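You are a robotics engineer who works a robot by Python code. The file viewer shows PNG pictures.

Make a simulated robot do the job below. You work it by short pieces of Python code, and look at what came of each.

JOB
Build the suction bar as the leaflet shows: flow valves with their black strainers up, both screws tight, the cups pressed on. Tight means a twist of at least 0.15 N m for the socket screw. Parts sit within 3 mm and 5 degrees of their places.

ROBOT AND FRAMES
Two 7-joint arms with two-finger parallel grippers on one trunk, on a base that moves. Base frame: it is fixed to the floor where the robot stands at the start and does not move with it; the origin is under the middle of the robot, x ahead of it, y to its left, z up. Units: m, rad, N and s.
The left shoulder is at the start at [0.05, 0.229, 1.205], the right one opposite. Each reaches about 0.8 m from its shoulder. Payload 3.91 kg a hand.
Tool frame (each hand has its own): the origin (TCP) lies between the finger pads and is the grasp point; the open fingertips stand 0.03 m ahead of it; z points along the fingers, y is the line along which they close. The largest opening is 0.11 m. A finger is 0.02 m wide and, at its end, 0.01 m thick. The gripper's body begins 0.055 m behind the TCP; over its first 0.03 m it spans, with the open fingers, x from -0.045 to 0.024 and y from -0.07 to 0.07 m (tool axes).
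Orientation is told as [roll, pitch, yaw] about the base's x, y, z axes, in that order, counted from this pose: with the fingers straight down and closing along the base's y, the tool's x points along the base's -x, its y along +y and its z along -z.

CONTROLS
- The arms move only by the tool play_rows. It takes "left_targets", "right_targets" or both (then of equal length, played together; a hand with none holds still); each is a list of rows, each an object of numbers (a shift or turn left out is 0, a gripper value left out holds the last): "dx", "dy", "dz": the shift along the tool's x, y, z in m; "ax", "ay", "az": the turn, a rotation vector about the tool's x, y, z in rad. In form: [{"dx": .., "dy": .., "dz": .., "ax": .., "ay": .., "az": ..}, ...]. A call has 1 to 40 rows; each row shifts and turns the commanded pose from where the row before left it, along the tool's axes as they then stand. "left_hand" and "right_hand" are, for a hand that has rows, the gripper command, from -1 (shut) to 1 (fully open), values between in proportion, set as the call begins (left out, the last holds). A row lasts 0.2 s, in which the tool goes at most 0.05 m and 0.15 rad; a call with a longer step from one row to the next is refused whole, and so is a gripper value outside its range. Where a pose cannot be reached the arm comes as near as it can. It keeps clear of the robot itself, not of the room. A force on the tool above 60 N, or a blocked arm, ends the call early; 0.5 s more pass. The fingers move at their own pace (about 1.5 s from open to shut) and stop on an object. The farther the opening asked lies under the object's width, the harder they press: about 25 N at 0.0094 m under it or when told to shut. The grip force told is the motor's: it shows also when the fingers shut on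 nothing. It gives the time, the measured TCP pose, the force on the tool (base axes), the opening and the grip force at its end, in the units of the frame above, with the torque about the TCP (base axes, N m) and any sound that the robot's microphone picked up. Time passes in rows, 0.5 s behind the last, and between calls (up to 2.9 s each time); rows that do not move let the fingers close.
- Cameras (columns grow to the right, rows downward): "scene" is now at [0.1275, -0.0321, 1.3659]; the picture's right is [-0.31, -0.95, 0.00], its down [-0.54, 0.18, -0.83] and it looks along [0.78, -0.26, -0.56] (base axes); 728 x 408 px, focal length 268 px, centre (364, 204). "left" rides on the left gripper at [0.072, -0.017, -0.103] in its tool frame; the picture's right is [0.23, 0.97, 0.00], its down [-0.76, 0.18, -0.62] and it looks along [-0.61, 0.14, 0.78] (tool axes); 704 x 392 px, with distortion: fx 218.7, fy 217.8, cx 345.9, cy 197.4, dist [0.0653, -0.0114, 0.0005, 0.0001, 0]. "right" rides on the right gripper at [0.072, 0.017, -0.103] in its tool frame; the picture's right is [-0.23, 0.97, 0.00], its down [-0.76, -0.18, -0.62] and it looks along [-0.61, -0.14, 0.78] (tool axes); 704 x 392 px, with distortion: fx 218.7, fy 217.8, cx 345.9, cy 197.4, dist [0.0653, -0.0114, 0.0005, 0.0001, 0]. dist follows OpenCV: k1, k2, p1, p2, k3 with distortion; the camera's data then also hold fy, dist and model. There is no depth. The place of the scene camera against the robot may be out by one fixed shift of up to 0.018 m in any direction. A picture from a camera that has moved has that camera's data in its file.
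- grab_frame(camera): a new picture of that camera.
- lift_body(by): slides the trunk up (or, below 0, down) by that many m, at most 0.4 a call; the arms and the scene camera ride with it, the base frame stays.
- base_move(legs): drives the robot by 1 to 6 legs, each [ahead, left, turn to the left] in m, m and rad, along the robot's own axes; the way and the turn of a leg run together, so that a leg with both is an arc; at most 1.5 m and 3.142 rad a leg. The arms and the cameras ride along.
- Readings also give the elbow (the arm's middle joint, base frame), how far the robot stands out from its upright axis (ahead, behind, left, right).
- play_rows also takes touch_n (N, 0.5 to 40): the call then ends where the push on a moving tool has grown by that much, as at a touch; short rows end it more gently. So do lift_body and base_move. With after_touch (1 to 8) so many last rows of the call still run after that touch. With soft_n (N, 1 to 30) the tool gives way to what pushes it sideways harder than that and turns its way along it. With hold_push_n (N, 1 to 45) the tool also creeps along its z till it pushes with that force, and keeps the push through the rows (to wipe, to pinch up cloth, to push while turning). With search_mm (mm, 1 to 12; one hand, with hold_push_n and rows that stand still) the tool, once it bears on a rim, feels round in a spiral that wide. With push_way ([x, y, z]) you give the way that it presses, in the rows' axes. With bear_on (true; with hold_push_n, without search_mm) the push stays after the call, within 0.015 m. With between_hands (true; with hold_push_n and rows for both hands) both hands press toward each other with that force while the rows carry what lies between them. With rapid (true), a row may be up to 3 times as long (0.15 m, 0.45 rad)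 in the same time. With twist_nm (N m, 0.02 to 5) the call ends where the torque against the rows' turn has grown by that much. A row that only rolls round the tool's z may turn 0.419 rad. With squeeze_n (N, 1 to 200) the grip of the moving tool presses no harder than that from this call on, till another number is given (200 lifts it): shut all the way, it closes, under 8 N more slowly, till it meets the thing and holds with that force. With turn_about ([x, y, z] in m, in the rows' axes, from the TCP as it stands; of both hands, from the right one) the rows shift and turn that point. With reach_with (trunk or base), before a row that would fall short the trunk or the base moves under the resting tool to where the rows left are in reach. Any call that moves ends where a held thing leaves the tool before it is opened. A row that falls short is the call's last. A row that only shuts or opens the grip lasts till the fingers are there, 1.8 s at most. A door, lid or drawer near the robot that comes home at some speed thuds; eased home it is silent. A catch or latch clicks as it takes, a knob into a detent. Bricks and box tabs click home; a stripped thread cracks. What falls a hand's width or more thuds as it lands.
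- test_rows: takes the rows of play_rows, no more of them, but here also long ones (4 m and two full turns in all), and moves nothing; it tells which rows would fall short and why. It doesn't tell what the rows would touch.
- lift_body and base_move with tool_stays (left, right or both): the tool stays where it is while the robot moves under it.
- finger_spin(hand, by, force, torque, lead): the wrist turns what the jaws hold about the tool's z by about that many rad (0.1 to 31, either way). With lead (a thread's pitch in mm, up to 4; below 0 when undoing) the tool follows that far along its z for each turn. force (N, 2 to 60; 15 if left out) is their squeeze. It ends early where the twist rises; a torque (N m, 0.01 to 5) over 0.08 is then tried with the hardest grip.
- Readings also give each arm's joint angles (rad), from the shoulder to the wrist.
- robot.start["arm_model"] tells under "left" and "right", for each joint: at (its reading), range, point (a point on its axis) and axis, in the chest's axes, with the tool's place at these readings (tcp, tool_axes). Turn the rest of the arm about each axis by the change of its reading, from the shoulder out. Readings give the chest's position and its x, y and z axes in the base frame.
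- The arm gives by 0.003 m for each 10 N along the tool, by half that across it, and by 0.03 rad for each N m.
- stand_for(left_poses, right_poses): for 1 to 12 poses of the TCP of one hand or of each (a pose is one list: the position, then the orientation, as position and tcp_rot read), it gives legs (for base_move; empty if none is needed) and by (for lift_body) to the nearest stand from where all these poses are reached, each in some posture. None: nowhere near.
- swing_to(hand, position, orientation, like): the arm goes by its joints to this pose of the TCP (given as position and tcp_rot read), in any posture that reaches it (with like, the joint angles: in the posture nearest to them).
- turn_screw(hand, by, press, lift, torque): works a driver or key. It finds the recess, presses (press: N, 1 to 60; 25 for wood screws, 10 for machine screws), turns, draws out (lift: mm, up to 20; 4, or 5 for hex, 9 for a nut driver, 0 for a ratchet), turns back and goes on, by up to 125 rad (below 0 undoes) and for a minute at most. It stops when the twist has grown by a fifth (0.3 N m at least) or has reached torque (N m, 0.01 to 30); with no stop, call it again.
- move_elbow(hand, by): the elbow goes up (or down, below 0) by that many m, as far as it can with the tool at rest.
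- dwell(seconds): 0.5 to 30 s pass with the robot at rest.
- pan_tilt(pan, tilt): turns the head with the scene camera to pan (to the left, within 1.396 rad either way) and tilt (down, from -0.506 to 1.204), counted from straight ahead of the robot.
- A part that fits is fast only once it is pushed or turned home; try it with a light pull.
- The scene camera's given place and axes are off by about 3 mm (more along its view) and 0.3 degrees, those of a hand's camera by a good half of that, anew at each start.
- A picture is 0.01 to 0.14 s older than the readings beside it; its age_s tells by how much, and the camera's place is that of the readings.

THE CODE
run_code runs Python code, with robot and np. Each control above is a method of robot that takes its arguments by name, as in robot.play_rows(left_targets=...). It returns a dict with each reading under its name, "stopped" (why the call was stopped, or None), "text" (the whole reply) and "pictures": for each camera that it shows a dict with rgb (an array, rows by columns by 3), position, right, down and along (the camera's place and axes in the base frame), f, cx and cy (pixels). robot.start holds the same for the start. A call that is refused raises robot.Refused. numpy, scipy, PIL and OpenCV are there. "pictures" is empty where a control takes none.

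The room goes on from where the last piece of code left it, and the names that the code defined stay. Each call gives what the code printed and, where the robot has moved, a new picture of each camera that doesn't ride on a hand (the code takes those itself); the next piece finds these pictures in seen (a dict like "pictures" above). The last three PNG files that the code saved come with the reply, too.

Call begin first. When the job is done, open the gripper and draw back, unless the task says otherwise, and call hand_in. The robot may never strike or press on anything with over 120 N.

Request:
begin()

```text
The code runs in /workdir/runs/start0.
clock: 0.0
left_position: [0.5013, 0.0508, 1.1723]
left_tcp_rot: [0.001, -0.001, 0.0]
left_ft_force: [-0.7, 0.5, 0.4]
left_moment: [-0.04, -0.01, 0.01]
left_opening: 0.1098
left_gripper_force: 0.1
left_joint angles: [1.918, 0.278, -1.592, 1.295, -1.269, 1.731, -2.103]
left_elbow: [0.3359, 0.2953, 1.3064]
right_position: [0.3608, -0.3174, 1.2135]
right_tcp_rot: [0.002, 0.001, 0.002]
right_ft_force: [0.2, 0.3, -0.6]
right_moment: [0.0, 0.0, 0.01]
right_opening: 0.11
right_gripper_force: 0.2
right_joint angles: [-0.346, 2.096, 0.749, 1.932, -0.984, 1.689, -2.463]
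right_elbow: [0.122, -0.4874, 1.3527]
trunk travel left (down, up): [-0.425, 0.078]
robot x, y, heading: [0.0036, -0.0017, -0.002]
stands out: [0.549, 0.295, 0.356, 0.564]
chest position: [-0.0011, 0.0009, 1.2045]
chest axes: [[1.0, 0.0, 0.0], [0.0, 1.0, 0.0], [0.0, 0.0, 1.0]]
head pan, tilt: [-0.316, 0.6]
at 0 s; pictures: scene
```

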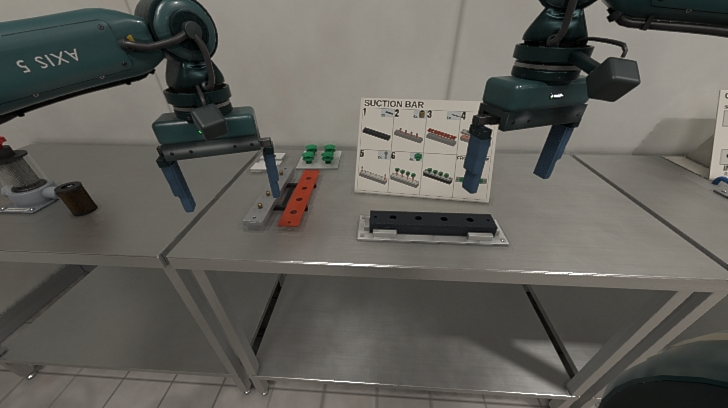

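```python
from PIL import Image
import cv2, json
print(robot.start.keys())
print(robot.start['arm_model'])
def save(p,name,scale=1,crop=None):
    im=p['rgb'] if isinstance(p,dict) else p
    im=np.asarray(im).astype(np.uint8)
    if crop: im=im[crop[1]:crop[3],crop[0]:crop[2]]
    if scale!=1: im=cv2.resize(im,None,fx=scale,fy=scale,interpolation=cv2.INTER_CUBIC)
    Image.fromarray(im).save(name+'.png')
r=robot.grab_frame(camera='left'); print(r.keys()); L=r['pictures']['left']; print({k:v for k,v in L.items() if k!='rgb'})
R=robot.grab_frame(camera='right')['pictures']['right']
S=robot.grab_frame(camera='scene')['pictures']['scene']
save(L,'l',2);save(R,'r',2);save(S,'s',4,(220,80,530,260))
```

```text
dict_keys(['stopped', 'text', 'clock', 'left_position', 'left_tcp_rot', 'left_ft_force', 'left_moment', 'left_opening', 'left_gripper_force', 'left_joint angles', 'left_elbow', 'right_position', 'right_tcp_rot', 'right_ft_force', 'right_moment', 'right_opening', 'right_gripper_force', 'right_joint angles', 'right_elbow', 'trunk travel left (down, up)', 'robot x, y, heading', 'stands out', 'chest position', 'chest axes', 'head pan, tilt', 'pictures', 'arm_model'])
{'left': {'at': [1.91724, 0.27733, -1.59122, 1.29469, -1.26816, 1.73154, -2.10312], 'range': [[-1.15192, 2.96706], [-0.40143, 2.56563], [-2.56563, 2.56563], [0.03491, 2.51327], [-2.86234, 2.86234], [-2.00713, 2.00713], [-3.00197, 3.00197]], 'point': [[0.05, 0.1646, 0.0], [0.05, 0.229, 0.0], [0.1341, 0.2545, 0.0304], [0.3357, 0.2947, 0.1027], [0.3998, 0.2235, 0.124], [0.502, 0.05, 0.1566], [0.502, 0.05, 0.1016]], 'axis': [[0.0, -1.0, 0.0], [-0.3396, 0.0, 0.9406], [-0.9046, -0.2738, -0.3266], [0.3343, 0.0197, -0.9423], [-0.5011, 0.8505, -0.16], [0.8616, 0.5076, -0.0001], [0.0001, 0.0001, 1.0]], 'slides': [False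, False, False, False, False, False, False], 'tcp': [0.502, 0.05, -0.0334], 'tool_axes': [[-1.0, -0.0001, 0.0001], [-0.0001, 1.0, -0.0001], [-0.0001, -0.0001, -1.0]]}, 'right': {'at': [-0.34627, 2.09579, 0.74822, 1.93173, -0.98367, 1.69, -2.46249], 'range': [[-1.15192, 2.96706], [-0.40143, 2.56563], [-2.56563, 2.56563], [0.03491, 2.51327], [-2.86234, 2.86234], [-2.00713, 2.00713], [-3.00197, 3.00197]], 'point': [[0.05, -0.1646, 0.0], [0.05, -0.229, 0.0], [0.0658, -0.3095, 0.0439], [0.1205, -0.4904, 0.1523], [0.2041, -0.4442, 0.1747], [0.3615, -0.3168, 0.1989], [0.3615, -0.3168, 0.1439]], 'axis': [[0.0, -1.0, 0.0], [-0.9406, 0.0, 0.3394], [0.1701, -0.8653, 0.4715], [-0.4248, 0.3673, 0.8274], [0.7718, 0.6246, 0.119], [-0.6292, 0.7772, 0.0014], [-0.0008, 0.0011, -1.0]], 'slides': [False, False, False, False, False, False, False], 'tcp': [0.3614, -0.3166, 0.0089], 'tool_axes': [[-1.0, -0.0014, 0.0008], [-0.0014, 1.0, 0.0011], [-0.0008, 0.0011, -1.0]]}}
dict_keys(['stopped', 'text', 'taken', 'pictures'])
{'position': array([0.4291, 0.0323, 1.2759]), 'right': array([-2.266e-01,  9.740e-01, -3.000e-04]), 'down': array([0.7616, 0.1774, 0.6233]), 'along': array([ 0.607,  0.141, -0.782]), 'f': 218.7, 'cx': 345.9, 'cy': 197.4, 'fy': 217.8, 'dist': array([ 0.0653, -0.0114,  0.0005,  0.0001,  0.    ]), 'model': 'radial', 'age_s': 0.047}
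at 0 s; pictures: l.png, r.png, s.png
```

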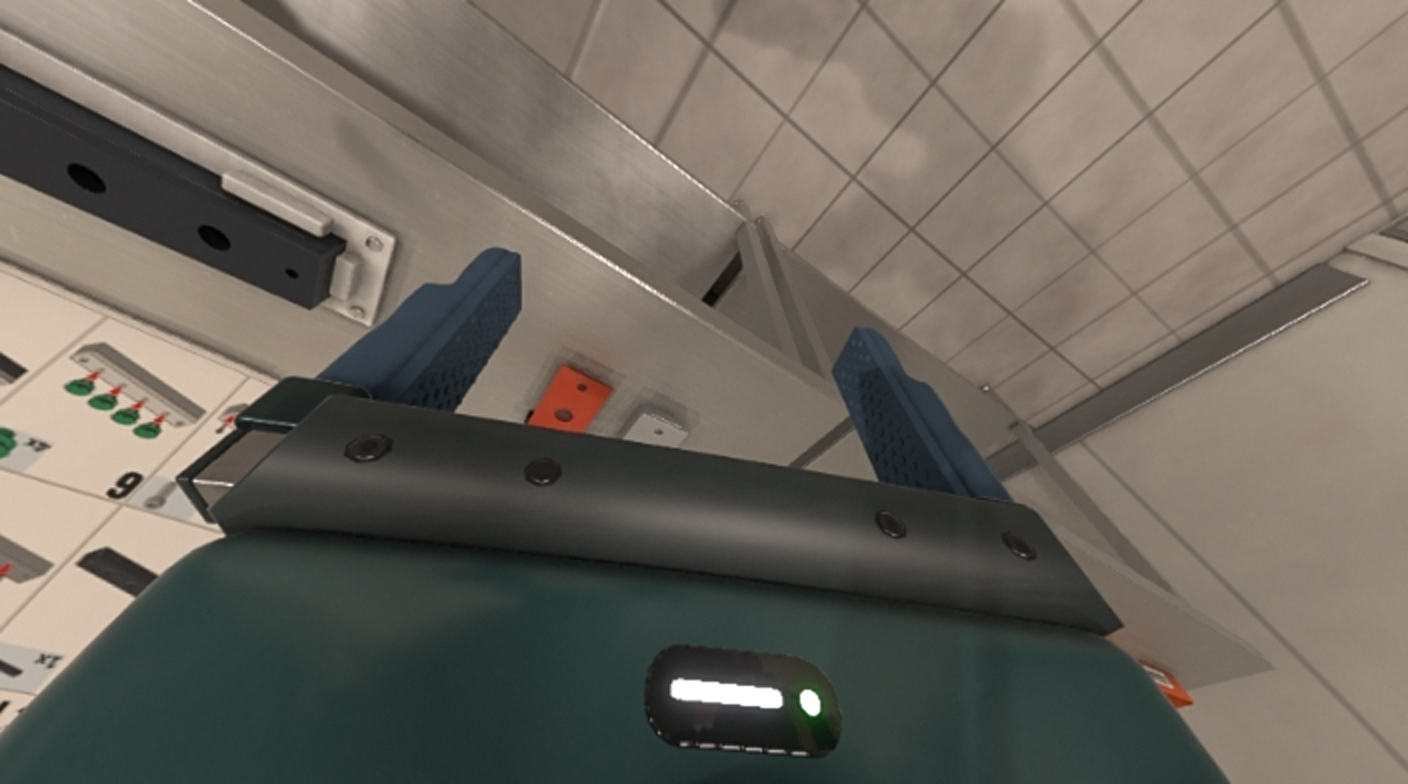

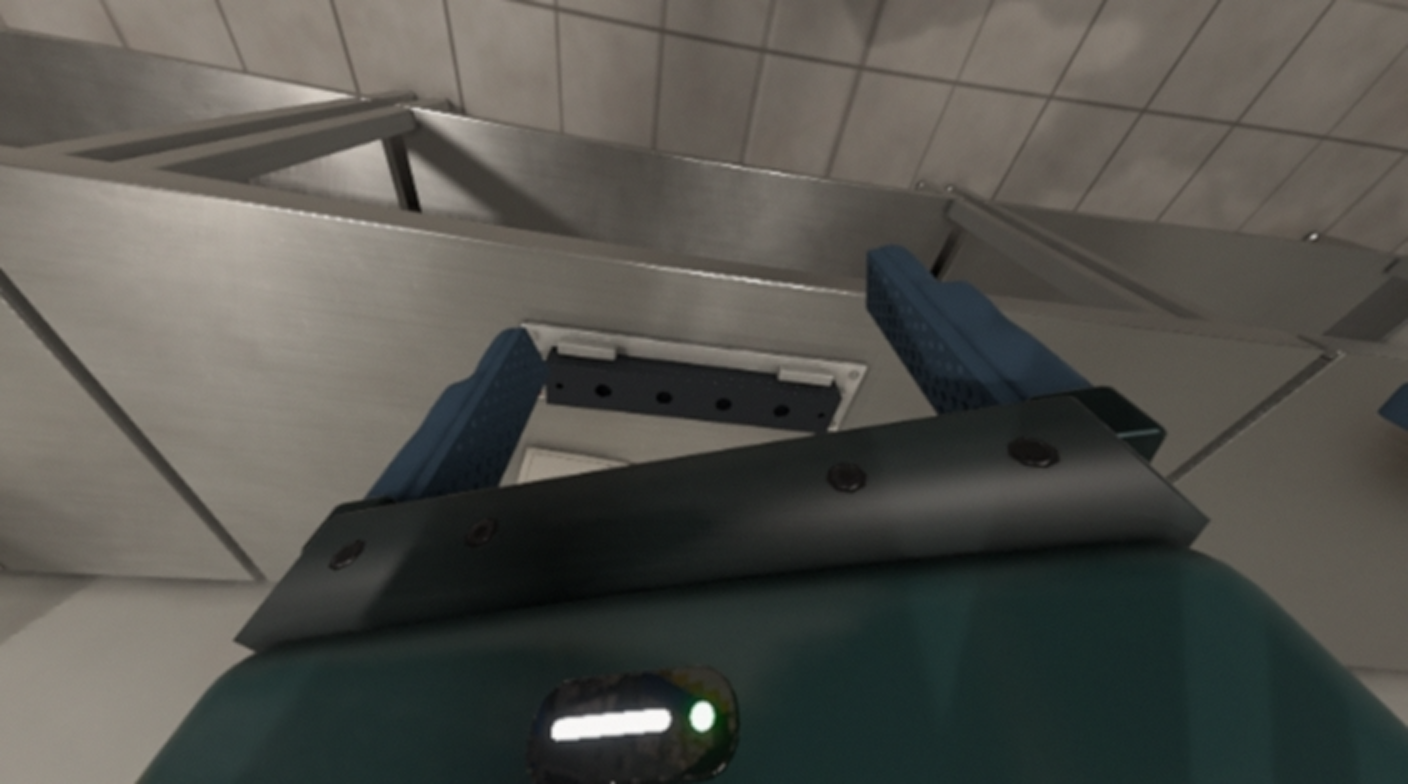

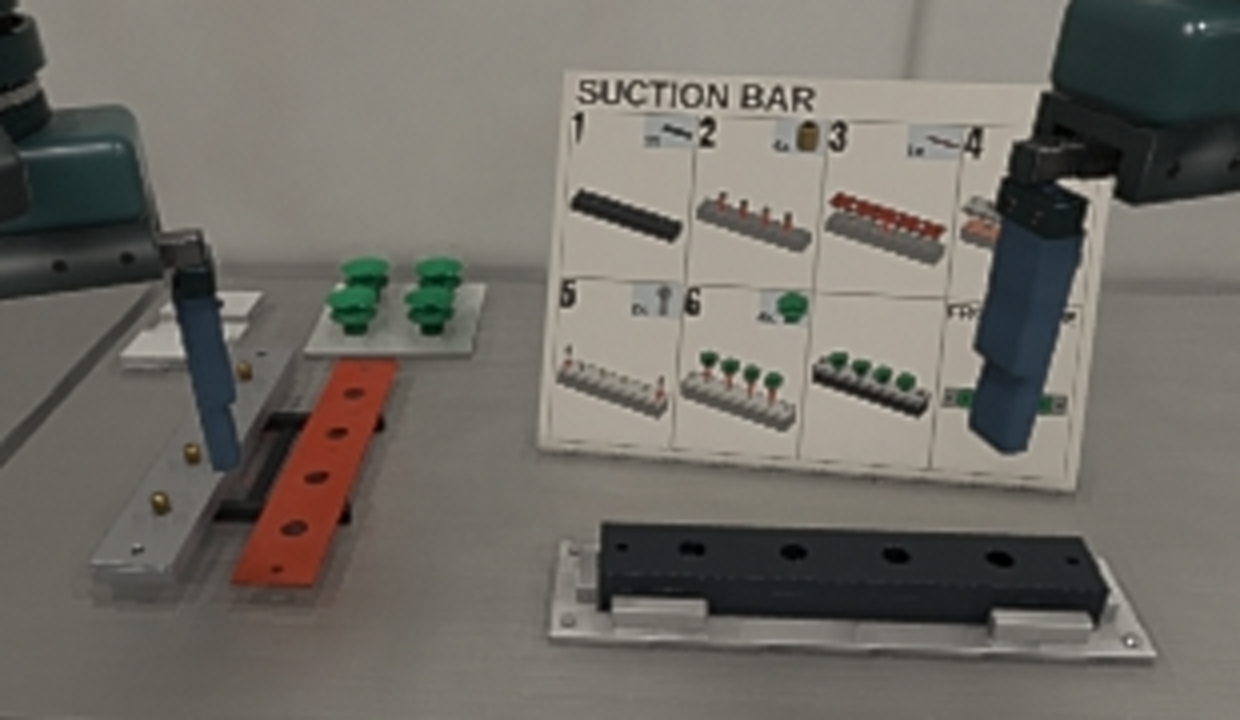

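```python
from scipy.spatial.transform import Rotation as Rot
R0=np.diag([-1.,1,-1])
def rpy2R(r): return Rot.from_euler('xyz',r).as_matrix()@R0
def R2rpy(R): return Rot.from_matrix(R@R0.T).as_euler('xyz')
st=dict(robot.start)
def upd(r):
    for k,v in r.items():
        if k not in('pictures',): st[k]=v
    return r
def pose(h): return np.array(st[h+'_position'],float), rpy2R(st[h+'_tcp_rot'])
def ray(p,u,v):
    if 'dist' in p and p['dist'] is not None:
        K=np.array([[p['f'],0,p['cx']],[0,p['fy'],p['cy']],[0,0,1]])
        x,y=cv2.undistortPointsIter(np.array([[[u,v]]],float),K,np.array(p['dist'],float),None,None,(cv2.TERM_CRITERIA_COUNT|cv2.TERM_CRITERIA_EPS,50,1e-9))[0,0]
    else:
        x,y=(u-p['cx'])/p['f'],(v-p['cy'])/p['f']
    d=x*np.array(p['right'])+y*np.array(p['down'])+np.array(p['along'])
    return np.array(p['position'],float),d/np.linalg.norm(d)
def onz(p,u,v,z):
    o,d=ray(p,u,v); return o+d*(z-o[2])/d[2]
def proj(p,X):
    X=np.atleast_2d(X)-np.array(p['position'])
    c=np.stack([X@p['right'],X@p['down'],X@p['along']],1)
    x=c[:,0]/c[:,2];y=c[:,1]/c[:,2]
    if 'dist' in p and p['dist'] is not None:
        k1,k2,p1,p2,k3=p['dist'];r2=x*x+y*y;f=1+k1*r2+k2*r2*r2+k3*r2**3
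        x,y=x*f+2*p1*x*y+p2*(r2+2*x*x),y*f+p1*(r2+2*y*y)+2*p2*x*y
        return np.stack([p['f']*x+p['cx'],p['fy']*y+p['cy']],1)
    return np.stack([p['f']*x+p['cx'],p['f']*y+p['cy']],1)
def tri(obs):
    A=np.zeros((3,3));b=np.zeros(3);rs=[]
    for p,u,v in obs:
        o,d=ray(p,u,v);M=np.eye(3)-np.outer(d,d);A+=M;b+=M@o;rs.append((o,M))
    X=np.linalg.solve(A,b)
    return X,[round(float(np.linalg.norm(M@(X-o))),4) for o,M in rs]
def grab(c): return robot.grab_frame(camera=c)['pictures'][c]
np.set_printoptions(precision=4,suppress=True)
# holes in the bar
print(tri([(L,291/2,273/2),(R,821/2,415/2),(S,220+622/4,80+547/4)]))
print(tri([(L,213/2,237/2),(R,781/2,411/2),(S,220+692/4,80+549/4)]))
print(tri([(L,86/2,177/2),(R,723/2,404/2),(S,220+793/4,80+552/4)]))
print(tri([(R,559/2,386/2),(S,220+1072/4,80+561/4)]))
print(tri([(L,374/2,243/2),(R,853/2,374/2),(S,220+568/4,80+621/4)]))
print(tri([(L,581/2,387/2),(S,220+277/4,80+569/4)]))
print(tri([(L,659/2,432/2),(S,220+138/4,80+550/4)]))
```

```text
(array([ 0.638 , -0.2312,  0.9481]), [0.001, 0.0027, 0.0034])
(array([ 0.6218, -0.2736,  0.9481]), [0.0014, 0.0027, 0.0037])
(array([ 0.5981, -0.3341,  0.9477]), [0.0019, 0.0033, 0.0047])
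(array([ 0.536 , -0.4994,  0.9477]), [0.0048, 0.0048])
(array([ 0.6147, -0.1873,  0.9159]), [0.0009, 0.0035, 0.004])
(array([ 0.7149, -0.016 ,  0.9282]), [0.0011, 0.0011])
(array([0.7455, 0.0688, 0.9418]), [0.0017, 0.0017])
at 0 s; pictures: none, as the robot has not moved
```

```python
zt=0.91
for n,(u,v) in dict(edgeL=(168,258),edgeM=(450,268),edgeR=(720,279),backL=(300,146),backR=(570,153),leafL=(355,193),leafR=(489,203),cupsL=(296,169),cupsR=(338,169),wh=(251,171)).items():
    print(n,onz(S,u,v,zt))
print(robot.start['text'])
```

```text
edgeL [0.6908 0.2645 0.91  ]
edgeM [ 0.4604 -0.343   0.91  ]
edgeR [ 0.2543 -0.875   0.91  ]
backL [ 1.2798 -0.1108  0.91  ]
backR [ 0.8528 -1.1749  0.91  ]
leafL [ 0.8293 -0.2307  0.91  ]
leafR [ 0.6484 -0.6009  0.91  ]
cupsL [ 1.0594 -0.0694  0.91  ]
cupsR [ 1.0108 -0.2183  0.91  ]
wh [1.0944 0.0899 0.91  ]
clock: 0.0
left_position: [0.5013, 0.0508, 1.1723]
left_tcp_rot: [0.001, -0.001, 0.0]
left_ft_force: [-0.7, 0.5, 0.4]
left_moment: [-0.04, -0.01, 0.01]
left_opening: 0.1098
left_gripper_force: 0.1
left_joint angles: [1.918, 0.278, -1.592, 1.295, -1.269, 1.731, -2.103]
left_elbow: [0.3359, 0.2953, 1.3064]
right_position: [0.3608, -0.3174, 1.2135]
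right_tcp_rot: [0.002, 0.001, 0.002]
right_ft_force: [0.2, 0.3, -0.6]
right_moment: [0.0, 0.0, 0.01]
right_opening: 0.11
right_gripper_force: 0.2
right_joint angles: [-0.346, 2.096, 0.749, 1.932, -0.984, 1.689, -2.463]
right_elbow: [0.122, -0.4874, 1.3527]
trunk travel left (down, up): [-0.425, 0.078]
robot x, y, heading: [0.0036, -0.0017, -0.002]
stands out: [0.549, 0.295, 0.356, 0.564]
chest position: [-0.0011, 0.0009, 1.2045]
chest axes: [[1.0, 0.0, 0.0], [0.0, 1.0, 0.0], [0.0, 0.0, 1.0]]
head pan, tilt: [-0.316, 0.6]
at 0 s; pictures: none, as the robot has not moved
```

```python
r=upd(robot.base_move(legs=[[0,0,-0.364],[0.10,0.10,0]]))
r=upd(robot.pan_tilt(pan=0.0,tilt=0.6))
print(r['text'])
```

```text
clock: 3.7
left_position: [0.6174, -0.0752, 1.1713]
left_tcp_rot: [0.0, -0.001, -0.364]
left_ft_force: [-0.6, 0.5, -0.3]
left_moment: [0.0, 0.0, -0.01]
left_opening: 0.1098
left_gripper_force: 0.0
left_joint angles: [1.918, 0.278, -1.592, 1.295, -1.269, 1.731, -2.103]
left_elbow: [0.5486, 0.2143, 1.3086]
right_position: [0.3543, -0.3678, 1.2152]
right_tcp_rot: [0.002, 0.001, -0.365]
right_ft_force: [-0.3, -0.5, 0.4]
right_moment: [-0.03, 0.04, 0.01]
right_opening: 0.11
right_gripper_force: 0.0
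right_joint angles: [-0.346, 2.096, 0.749, 1.932, -0.984, 1.689, -2.463]
right_elbow: [0.0718, -0.4456, 1.3586]
trunk travel left (down, up): [-0.425, 0.078]
robot x, y, heading: [0.1303, 0.0558, -0.365]
stands out: [0.549, 0.295, 0.356, 0.564]
chest position: [0.1293, 0.0574, 1.2059]
chest axes: [[0.9343, -0.3565, -0.0001], [0.3565, 0.9343, 0.0], [0.0001, 0.0, 1.0]]
head pan, tilt: [0.002, 0.6]
at 4 s; pictures: scene
```

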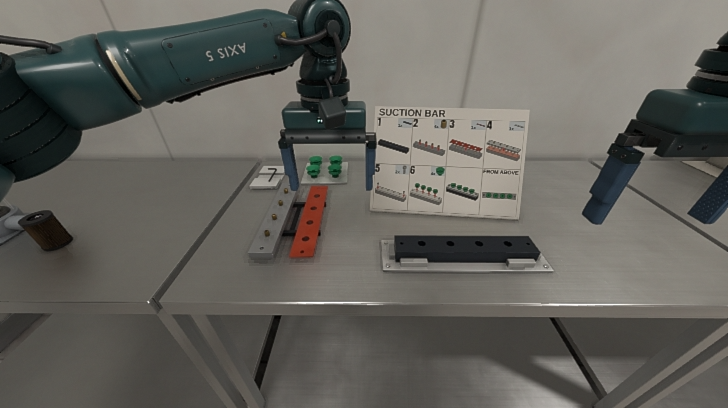

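```python
S1=grab('scene')
save(S1,'s',7,(360,100,540,225))
save(S1,'s2',8,(235,140,365,270))
YAW=-0.366
Wm=Rot.from_euler('z',YAW).as_matrix()   # columns: table axes in base
def toW(p):
    q=dict(p)
    for k in('position','right','down','along'): q[k]=Wm.T@np.array(p[k])
    return q
def G(c): return toW(grab(c))
def poseW(h):
    p,R=pose(h); return Wm.T@p, Wm.T@R
def baseW():
    x,y,a=st['robot x, y, heading']; return np.r_[(Wm.T@[x,y,0])[:2],a-YAW]
print(baseW(),poseW('left'),poseW('right'))
S0W=toW(S);S1W=toW(S1)
for n,(u,v) in dict(edgeL=(168,304),edgeM=(450,305),edgeR=(720,306),leafL=(370,211),leafR=(520,220),cupsL=(302,184),cupsR=(347,184),wh=(250,188),leftobj=(50,245)).items():
    print(n,onz(S1W,u,v,zt))
print(tri([(S0W,361,98),(S1W,375,107)]))
```

```text
[0.1017 0.0987 0.001 ] (array([0.6034, 0.1507, 1.1713]), array([[-1.   , -0.002,  0.001],
       [-0.002,  1.   ,  0.   ],
       [-0.001,  0.   , -1.   ]])) (array([ 0.4625, -0.2166,  1.2152]), array([[-1.   , -0.001, -0.001],
       [-0.001,  1.   ,  0.002],
       [ 0.001,  0.002, -1.   ]]))
edgeL [0.553  0.4837 0.91  ]
edgeM [ 0.5521 -0.066   0.91  ]
edgeR [ 0.5511 -0.5885  0.91  ]
leafL [0.8634 0.0845 0.91  ]
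leafR [ 0.8218 -0.3309  0.91  ]
cupsL [1.0188 0.3122 0.91  ]
cupsR [1.0191 0.1599 0.91  ]
wh [0.9921 0.479  0.91  ]
leftobj [0.7186 0.8755 0.91  ]
(array([1.0238, 0.0706, 1.1625]), [0.0005, 0.0005])
at 4 s; pictures: s.png, s2.png
```

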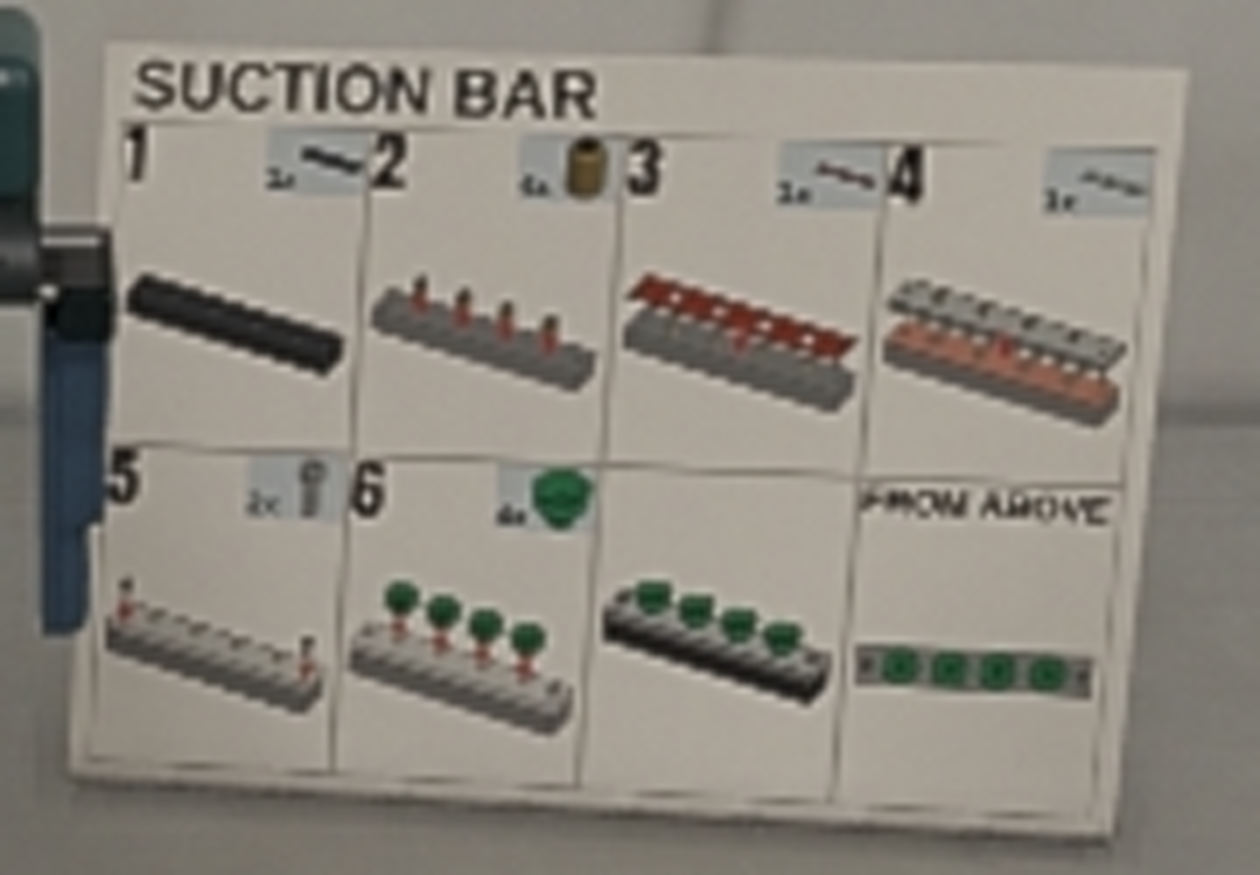

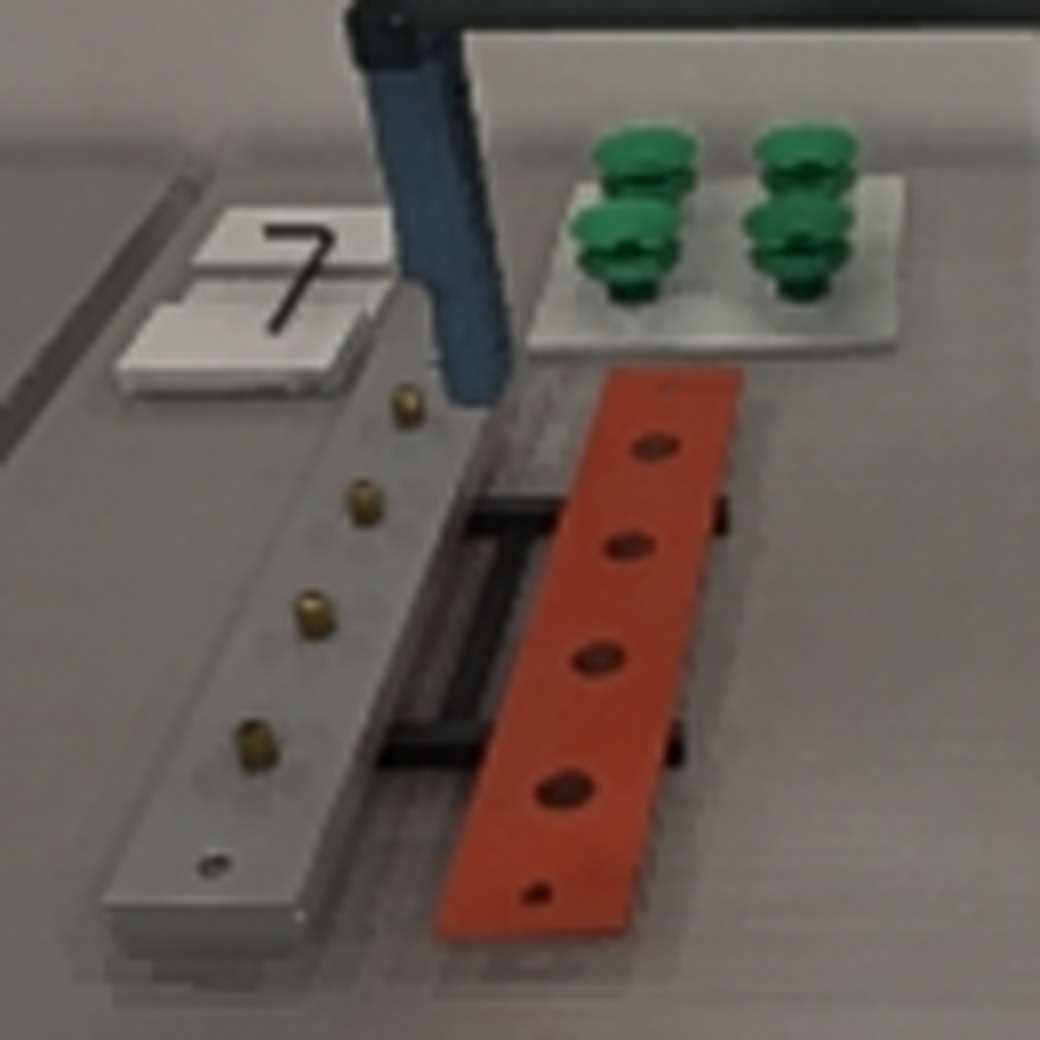

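```python
upd(robot.pan_tilt(pan=-0.8,tilt=0.6)); A=G('scene'); save(A,'a',2)
upd(robot.pan_tilt(pan=0.8,tilt=0.6)); B=G('scene'); save(B,'b',2)
upd(robot.pan_tilt(pan=0.0,tilt=0.6))
save(G('left'),'l',2)
```

```text
at 9 s; pictures: scene, a.png, b.png, l.png
```

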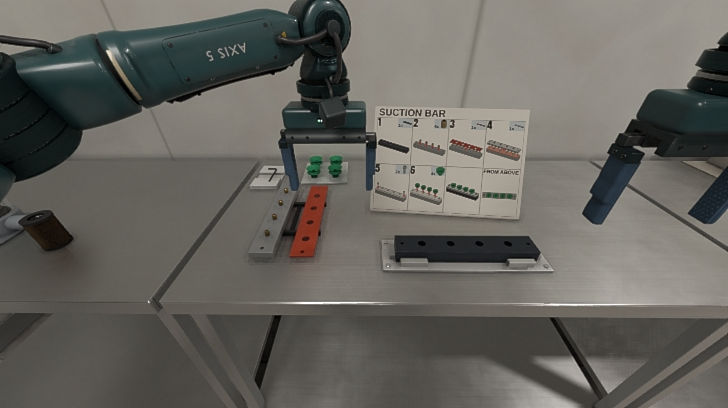

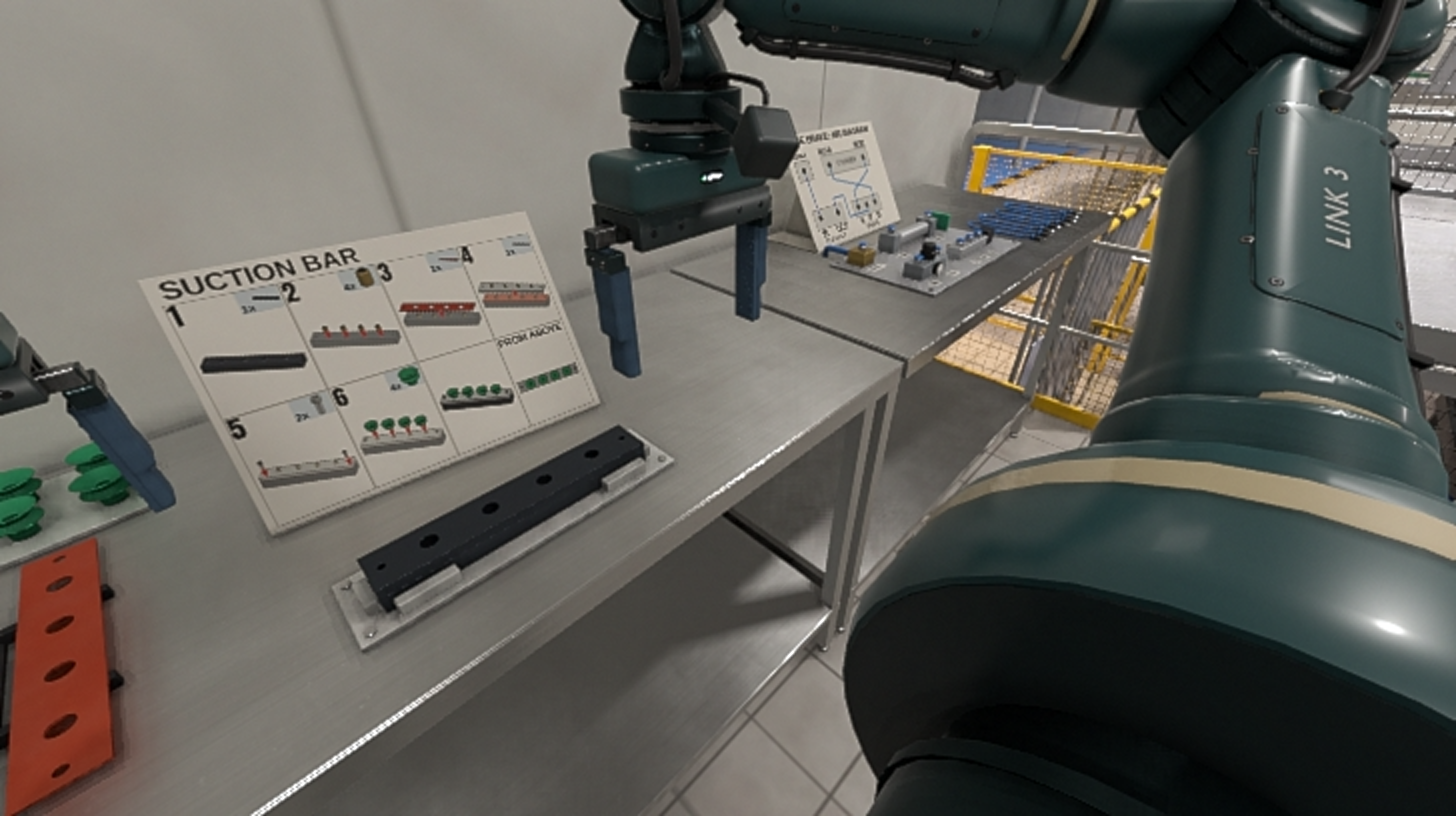

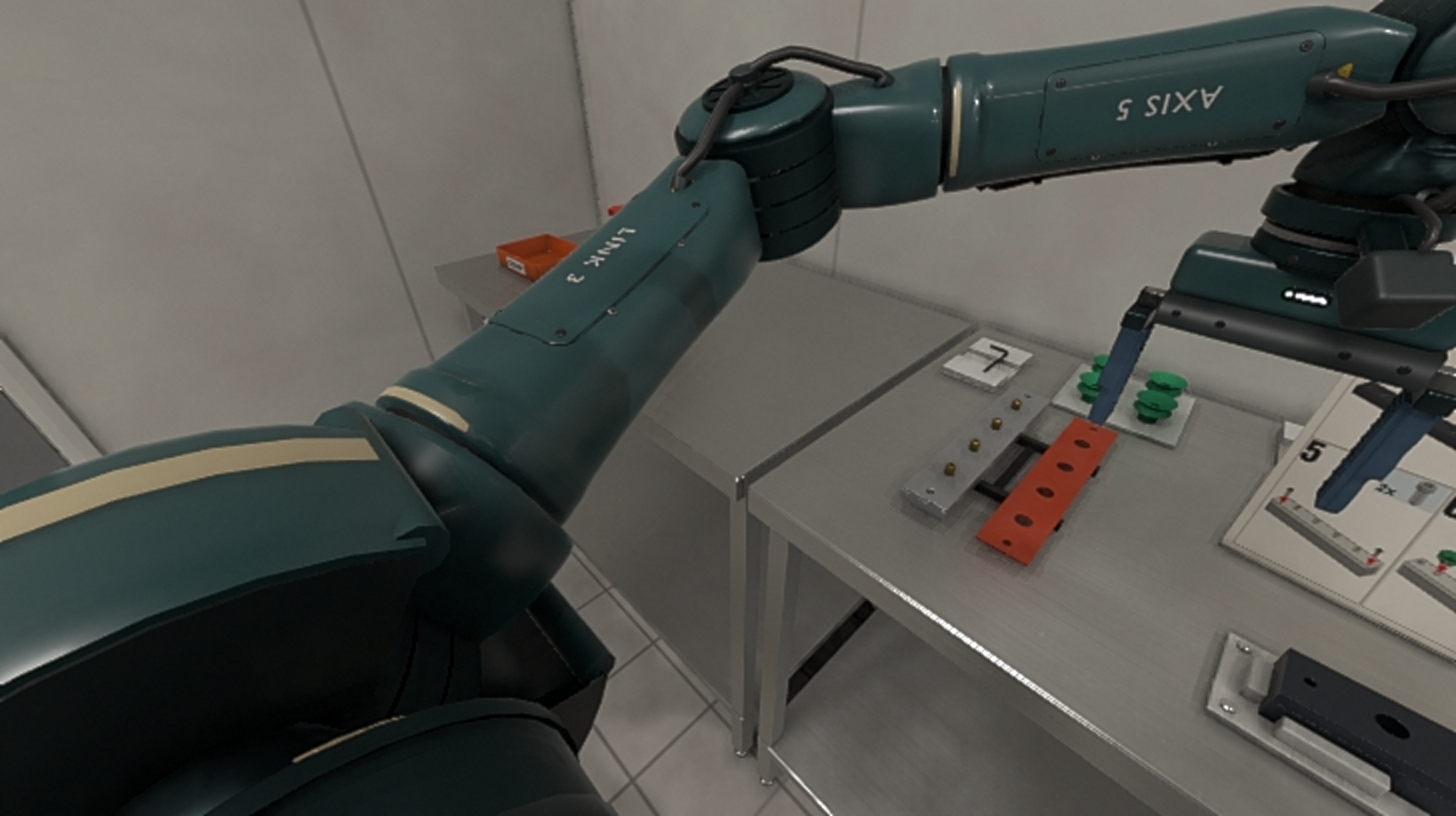

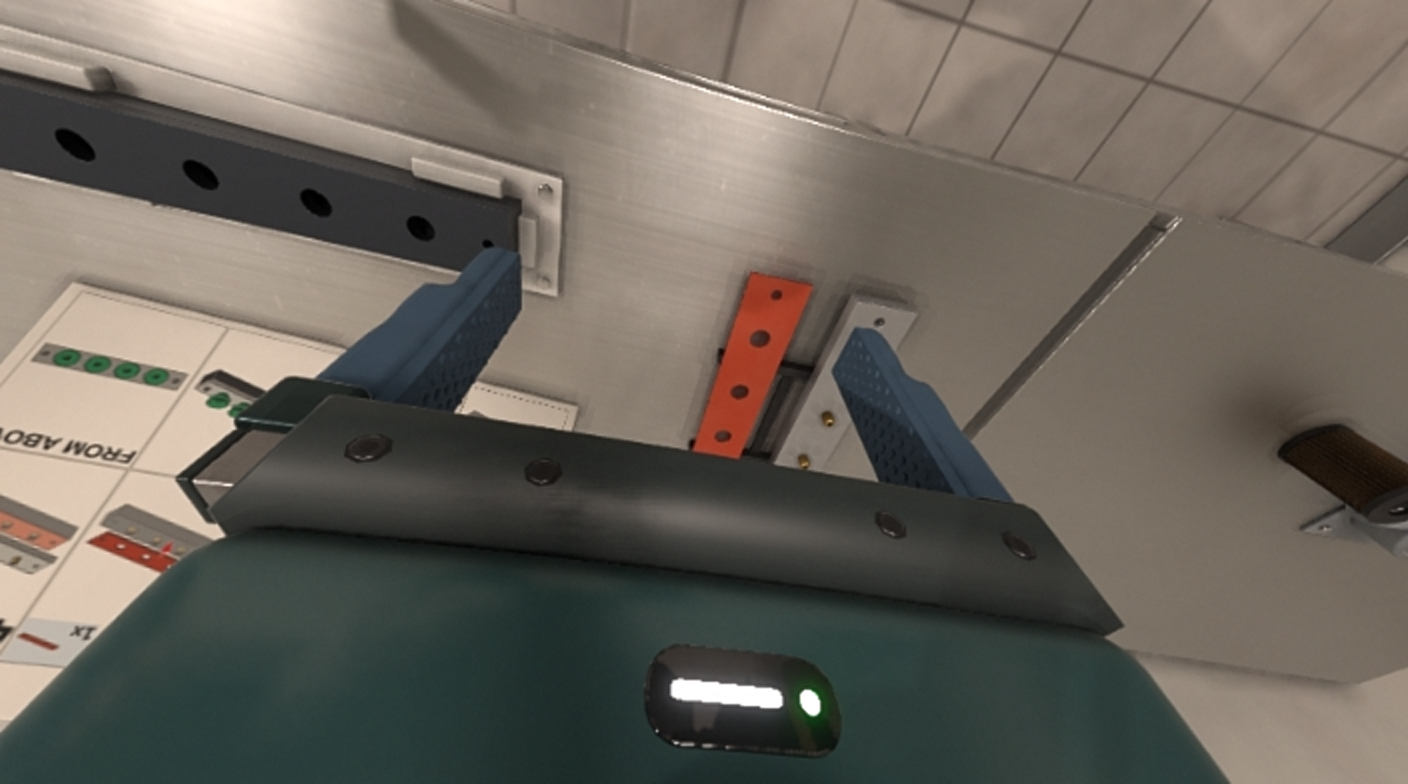

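```python
def RW(yaw=0,pitch=0,roll=0):
    "tool orientation in table frame"
    return Rot.from_euler('xyz',[roll,pitch,yaw]).as_matrix()@R0
def toB(p,R): return list(map(float,Wm@np.array(p)))+list(map(float,R2rpy(Wm@R)))
def mkrows(p0,Ra,p1,Rb,step=0.04,astep=0.12,nmin=1):
    rv=Rot.from_matrix(Ra.T@Rb).as_rotvec()
    n=max(nmin,int(np.ceil(np.linalg.norm(p1-p0)/step)),int(np.ceil(np.linalg.norm(rv)/astep)))
    rows=[];Rc=Ra
    for i in range(n):
        d=Rc.T@((p1-p0)/n); a=rv/n
        rows.append(dict(dx=float(d[0]),dy=float(d[1]),dz=float(d[2]),ax=float(a[0]),ay=float(a[1]),az=float(a[2])))
        Rc=Rc@Rot.from_rotvec(a).as_matrix()
    return rows
def brief(h,r=None):
    p,R=poseW(h)
    print(h,'p',p,'rpy',Rot.from_matrix(R@R0.T).as_euler('xyz').round(3),'F',(Wm.T@st[h+'_ft_force']).round(1),'M',(Wm.T@st[h+'_moment']).round(2),'open',st[h+'_opening'],'grip',st[h+'_gripper_force'],'| stop:',st['stopped'])
def play(h,rows,hand=None,**kw):
    a={h+'_targets':rows}
    if hand is not None: a[h+'_hand']=float(hand)
    return upd(robot.play_rows(**a,**kw))
def test(h,p,R):
    p0,Ra=poseW(h)
    return robot.test_rows(**{h+'_targets':mkrows(p0,Ra,np.array(p,float),R)[:40]})['text']
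def move(h,p=None,R=None,hand=None,step=0.04,astep=0.12,quiet=False,**kw):
    p0,Ra=poseW(h)
    p=p0 if p is None else np.array(p,float); R=Ra if R is None else R
    rows=mkrows(p0,Ra,p,R,step,astep)
    for i in range(0,len(rows),40):
        r=play(h,rows[i:i+40],hand,**kw)
        if r['stopped']: break
    if not quiet: brief(h)
    return r
for P in([1.05,0.27,0.97],[1.12,0.2,0.97],[1.05,0.43,0.95]):
    print(robot.stand_for(left_poses=[toB(P,RW())])['text'])
upd(robot.pan_tilt(pan=0.0,tilt=1.2)); A=G('scene'); save(A,'a',2)
```

```text
legs: [[0.15, 0.075, 0.0], [0.0, 0.0, -1.047]]
by: 0.0
legs: None
by: None
legs: [[0.15, 0.225, 0.0], [0.0, 0.0, -1.047]]
by: -0.1
at 10 s; pictures: scene, a.png
```

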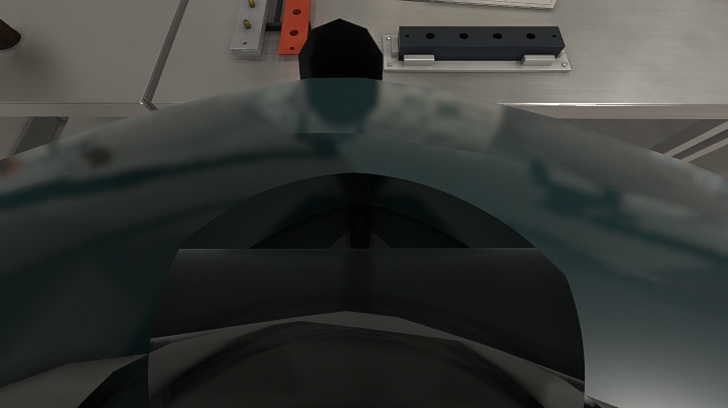

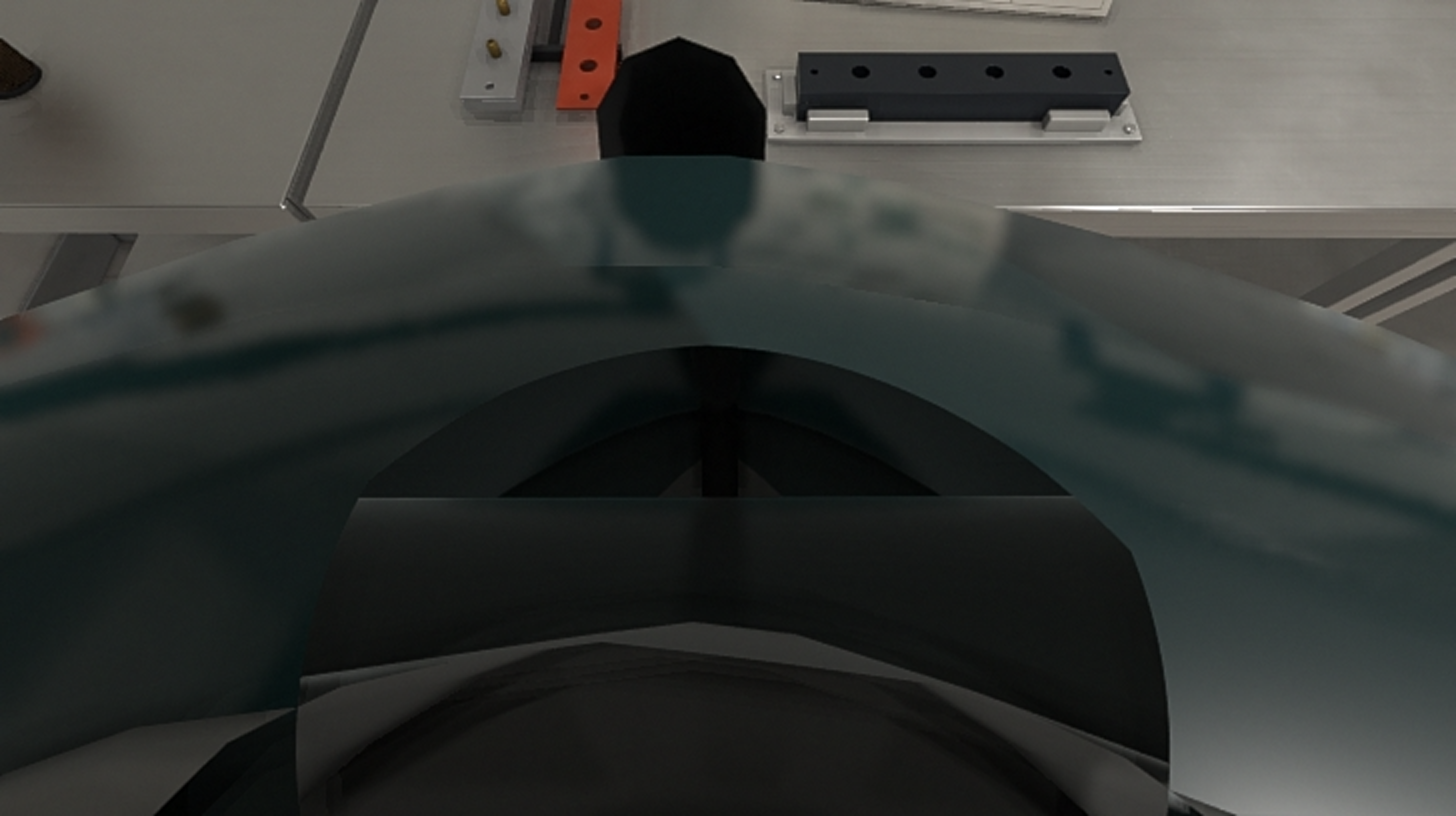

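```python
upd(robot.pan_tilt(pan=0.0,tilt=0.6))
print(test('right',[0.48,-0.2,1.18],RW(0,0.6)))
move('right',[0.48,-0.2,1.18],RW(0,0.6))
A=G('right'); save(A,'a',2)
print(st['stands out'])
```

```text
every row is in reach
right p [ 0.4799 -0.1998  1.1777] rpy [0.002 0.605 0.002] F [ 0.5 -0.8 -0.1] M [-0.02 -0.03  0.02] open 0.11 grip 0.1 | stop: None
[0.549, 0.295, 0.356, 0.503]
at 13 s; pictures: scene, a.png
```

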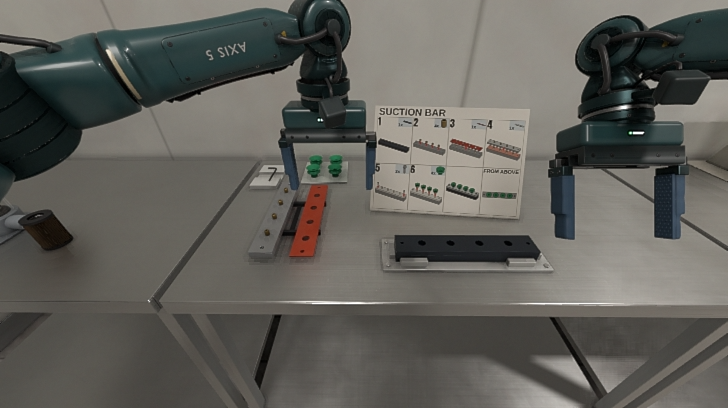

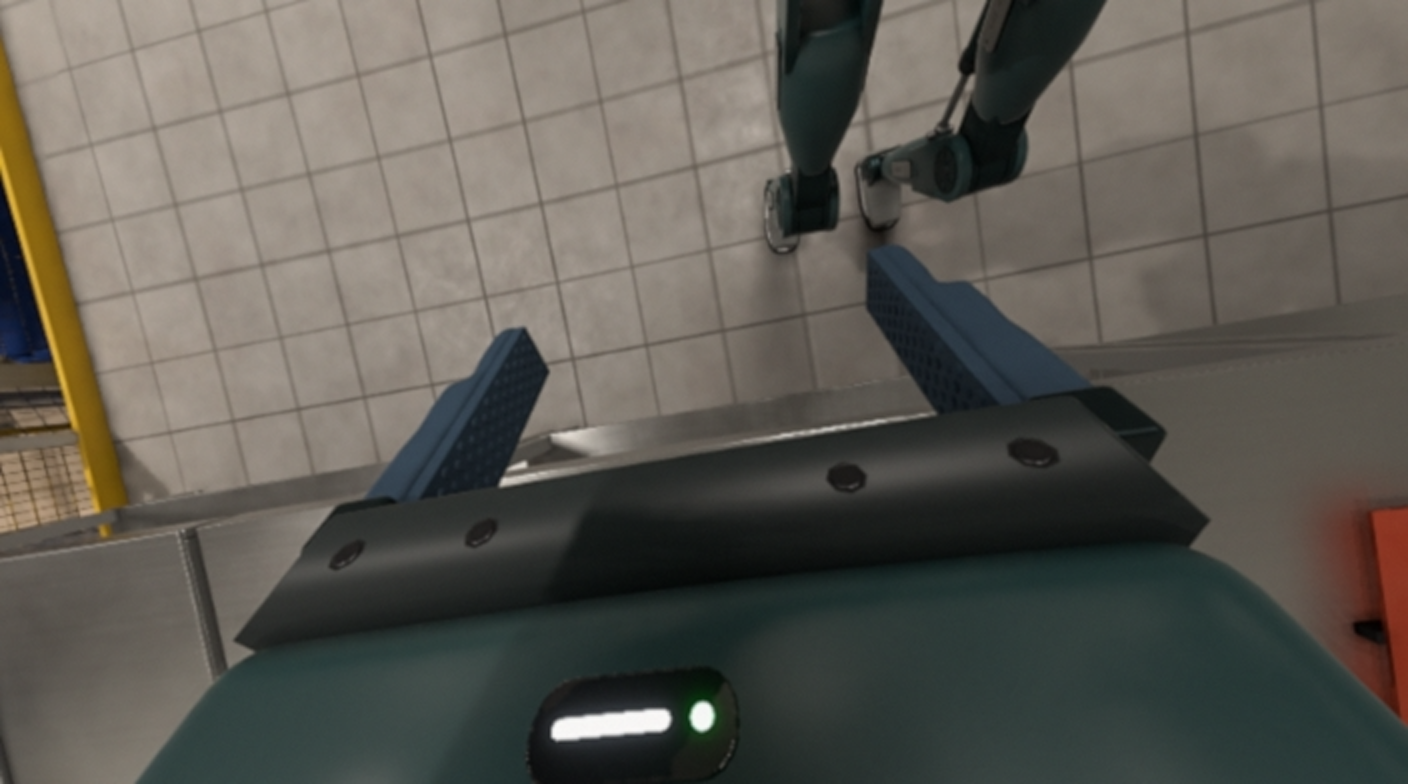

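```python
P=[0.40,-0.28,1.12]; Rr=RW(-0.8,1.2)
print(test('right',P,Rr))
```

```text
every row is in reach
at 13 s; pictures: scene
```

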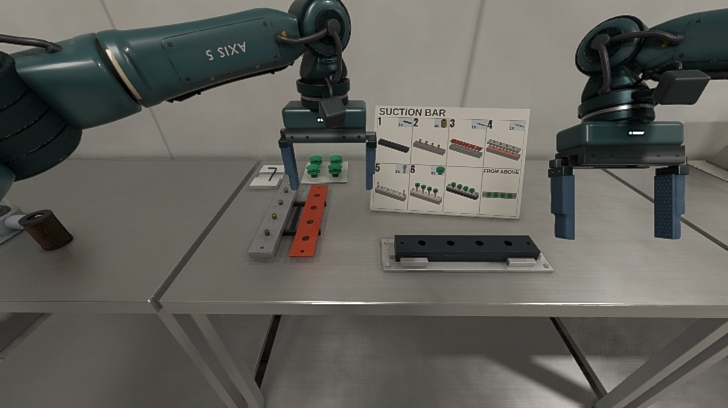

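```python
move('right',[0.38,-0.26,1.15],RW(-0.9,1.3))
A2=G('right'); save(A2,'a',2)
print(st['stands out'],baseW())
```

```text
right p [ 0.3786 -0.2597  1.1503] rpy [ 0.001  1.294 -0.9  ] F [-0.2  0.7 -0.1] M [-0.    0.04  0.01] open 0.11 grip 0.1 | stop: None
[0.549, 0.295, 0.356, 0.589] [0.1017 0.0987 0.001 ]
at 16 s; pictures: scene, a.png
```

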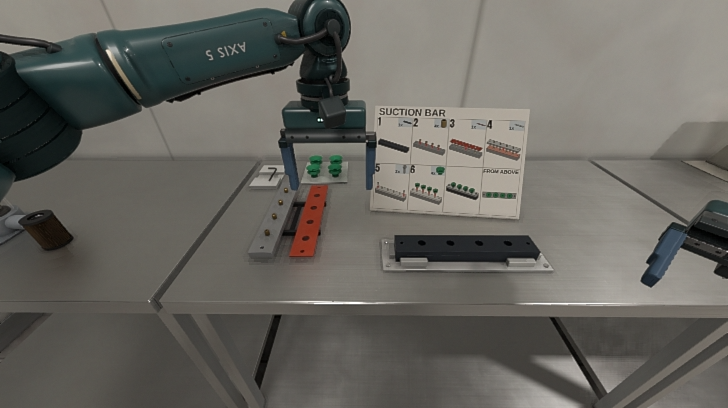

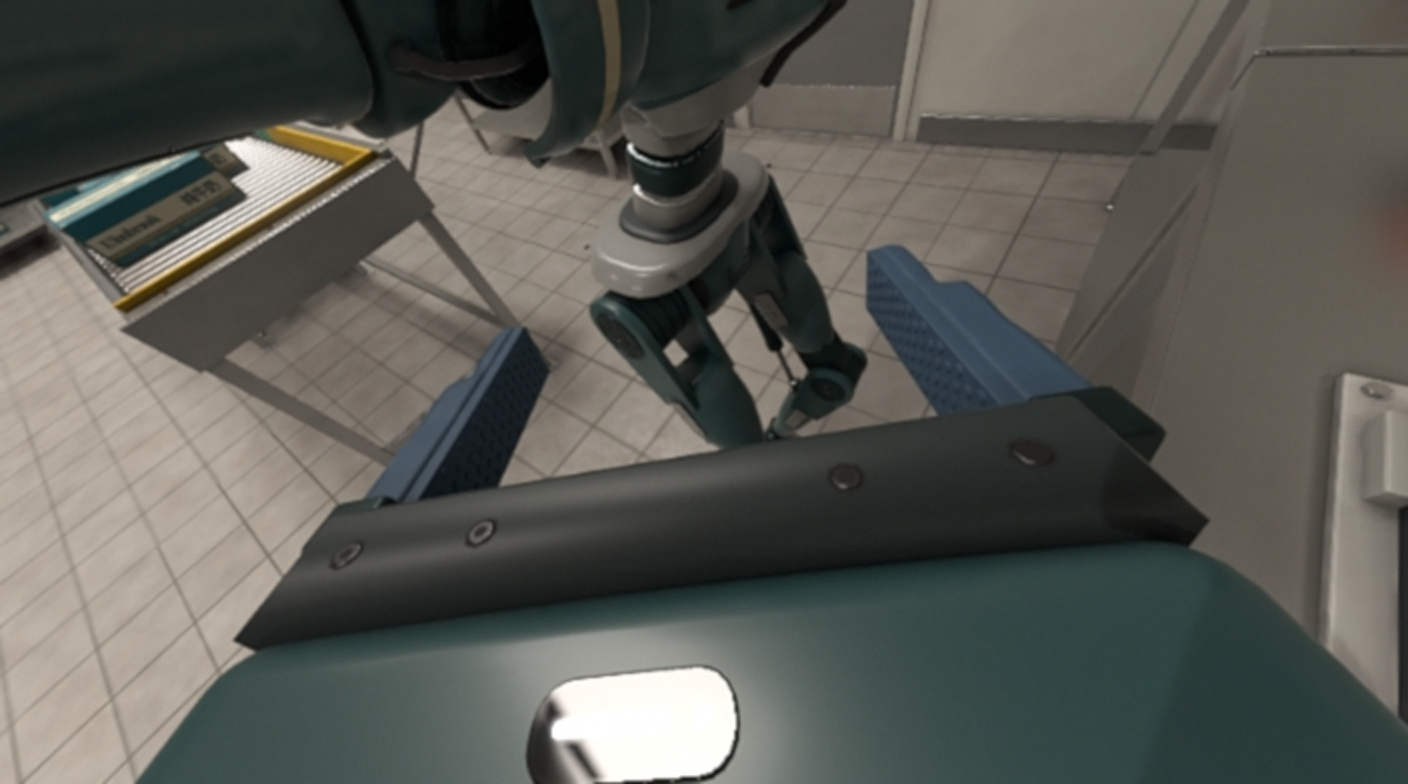

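```python
move('right',[0.45,-0.22,1.2],RW())
move('left',[0.58,0.25,1.22],RW())
r=upd(robot.base_move(legs=[[0.13,-0.1,0]])); print(baseW(),r['stopped'])
brief('left')
P=[0.92,0.16,1.2]; Rr=RW(-0.7,-0.3)
print(test('left',P,Rr))
```

```text
right p [ 0.4507 -0.2191  1.2004] rpy [0.004 0.001 0.009] F [-1.3  0.6  0.1] M [ 0.01 -0.04  0.01] open 0.11 grip 0.1 | stop: None
left p [0.5796 0.2517 1.2201] rpy [-0.002 -0.002  0.002] F [ 0.1 -0.2 -0.6] M [ 0.   -0.03  0.  ] open 0.1098 grip 0.0 | stop: None
[0.2323 0.0039 0.004 ] None
left p [0.7095 0.1498 1.2205] rpy [ 0.    -0.001  0.002] F [0.1 0.7 0.4] M [-0.01  0.05  0.03] open 0.1098 grip 0.1 | stop: None
left hand would fall short: row 5, 6, 7 (row 5: joint 7 at its end (1 is at the shoulder); short by 0.016 m and 0.052 rad; the last pose is in reach with the trunk moved by 0.05 m; with reach_with the robot looks for a place from which the rows are in reach)
at 21 s; pictures: scene
```

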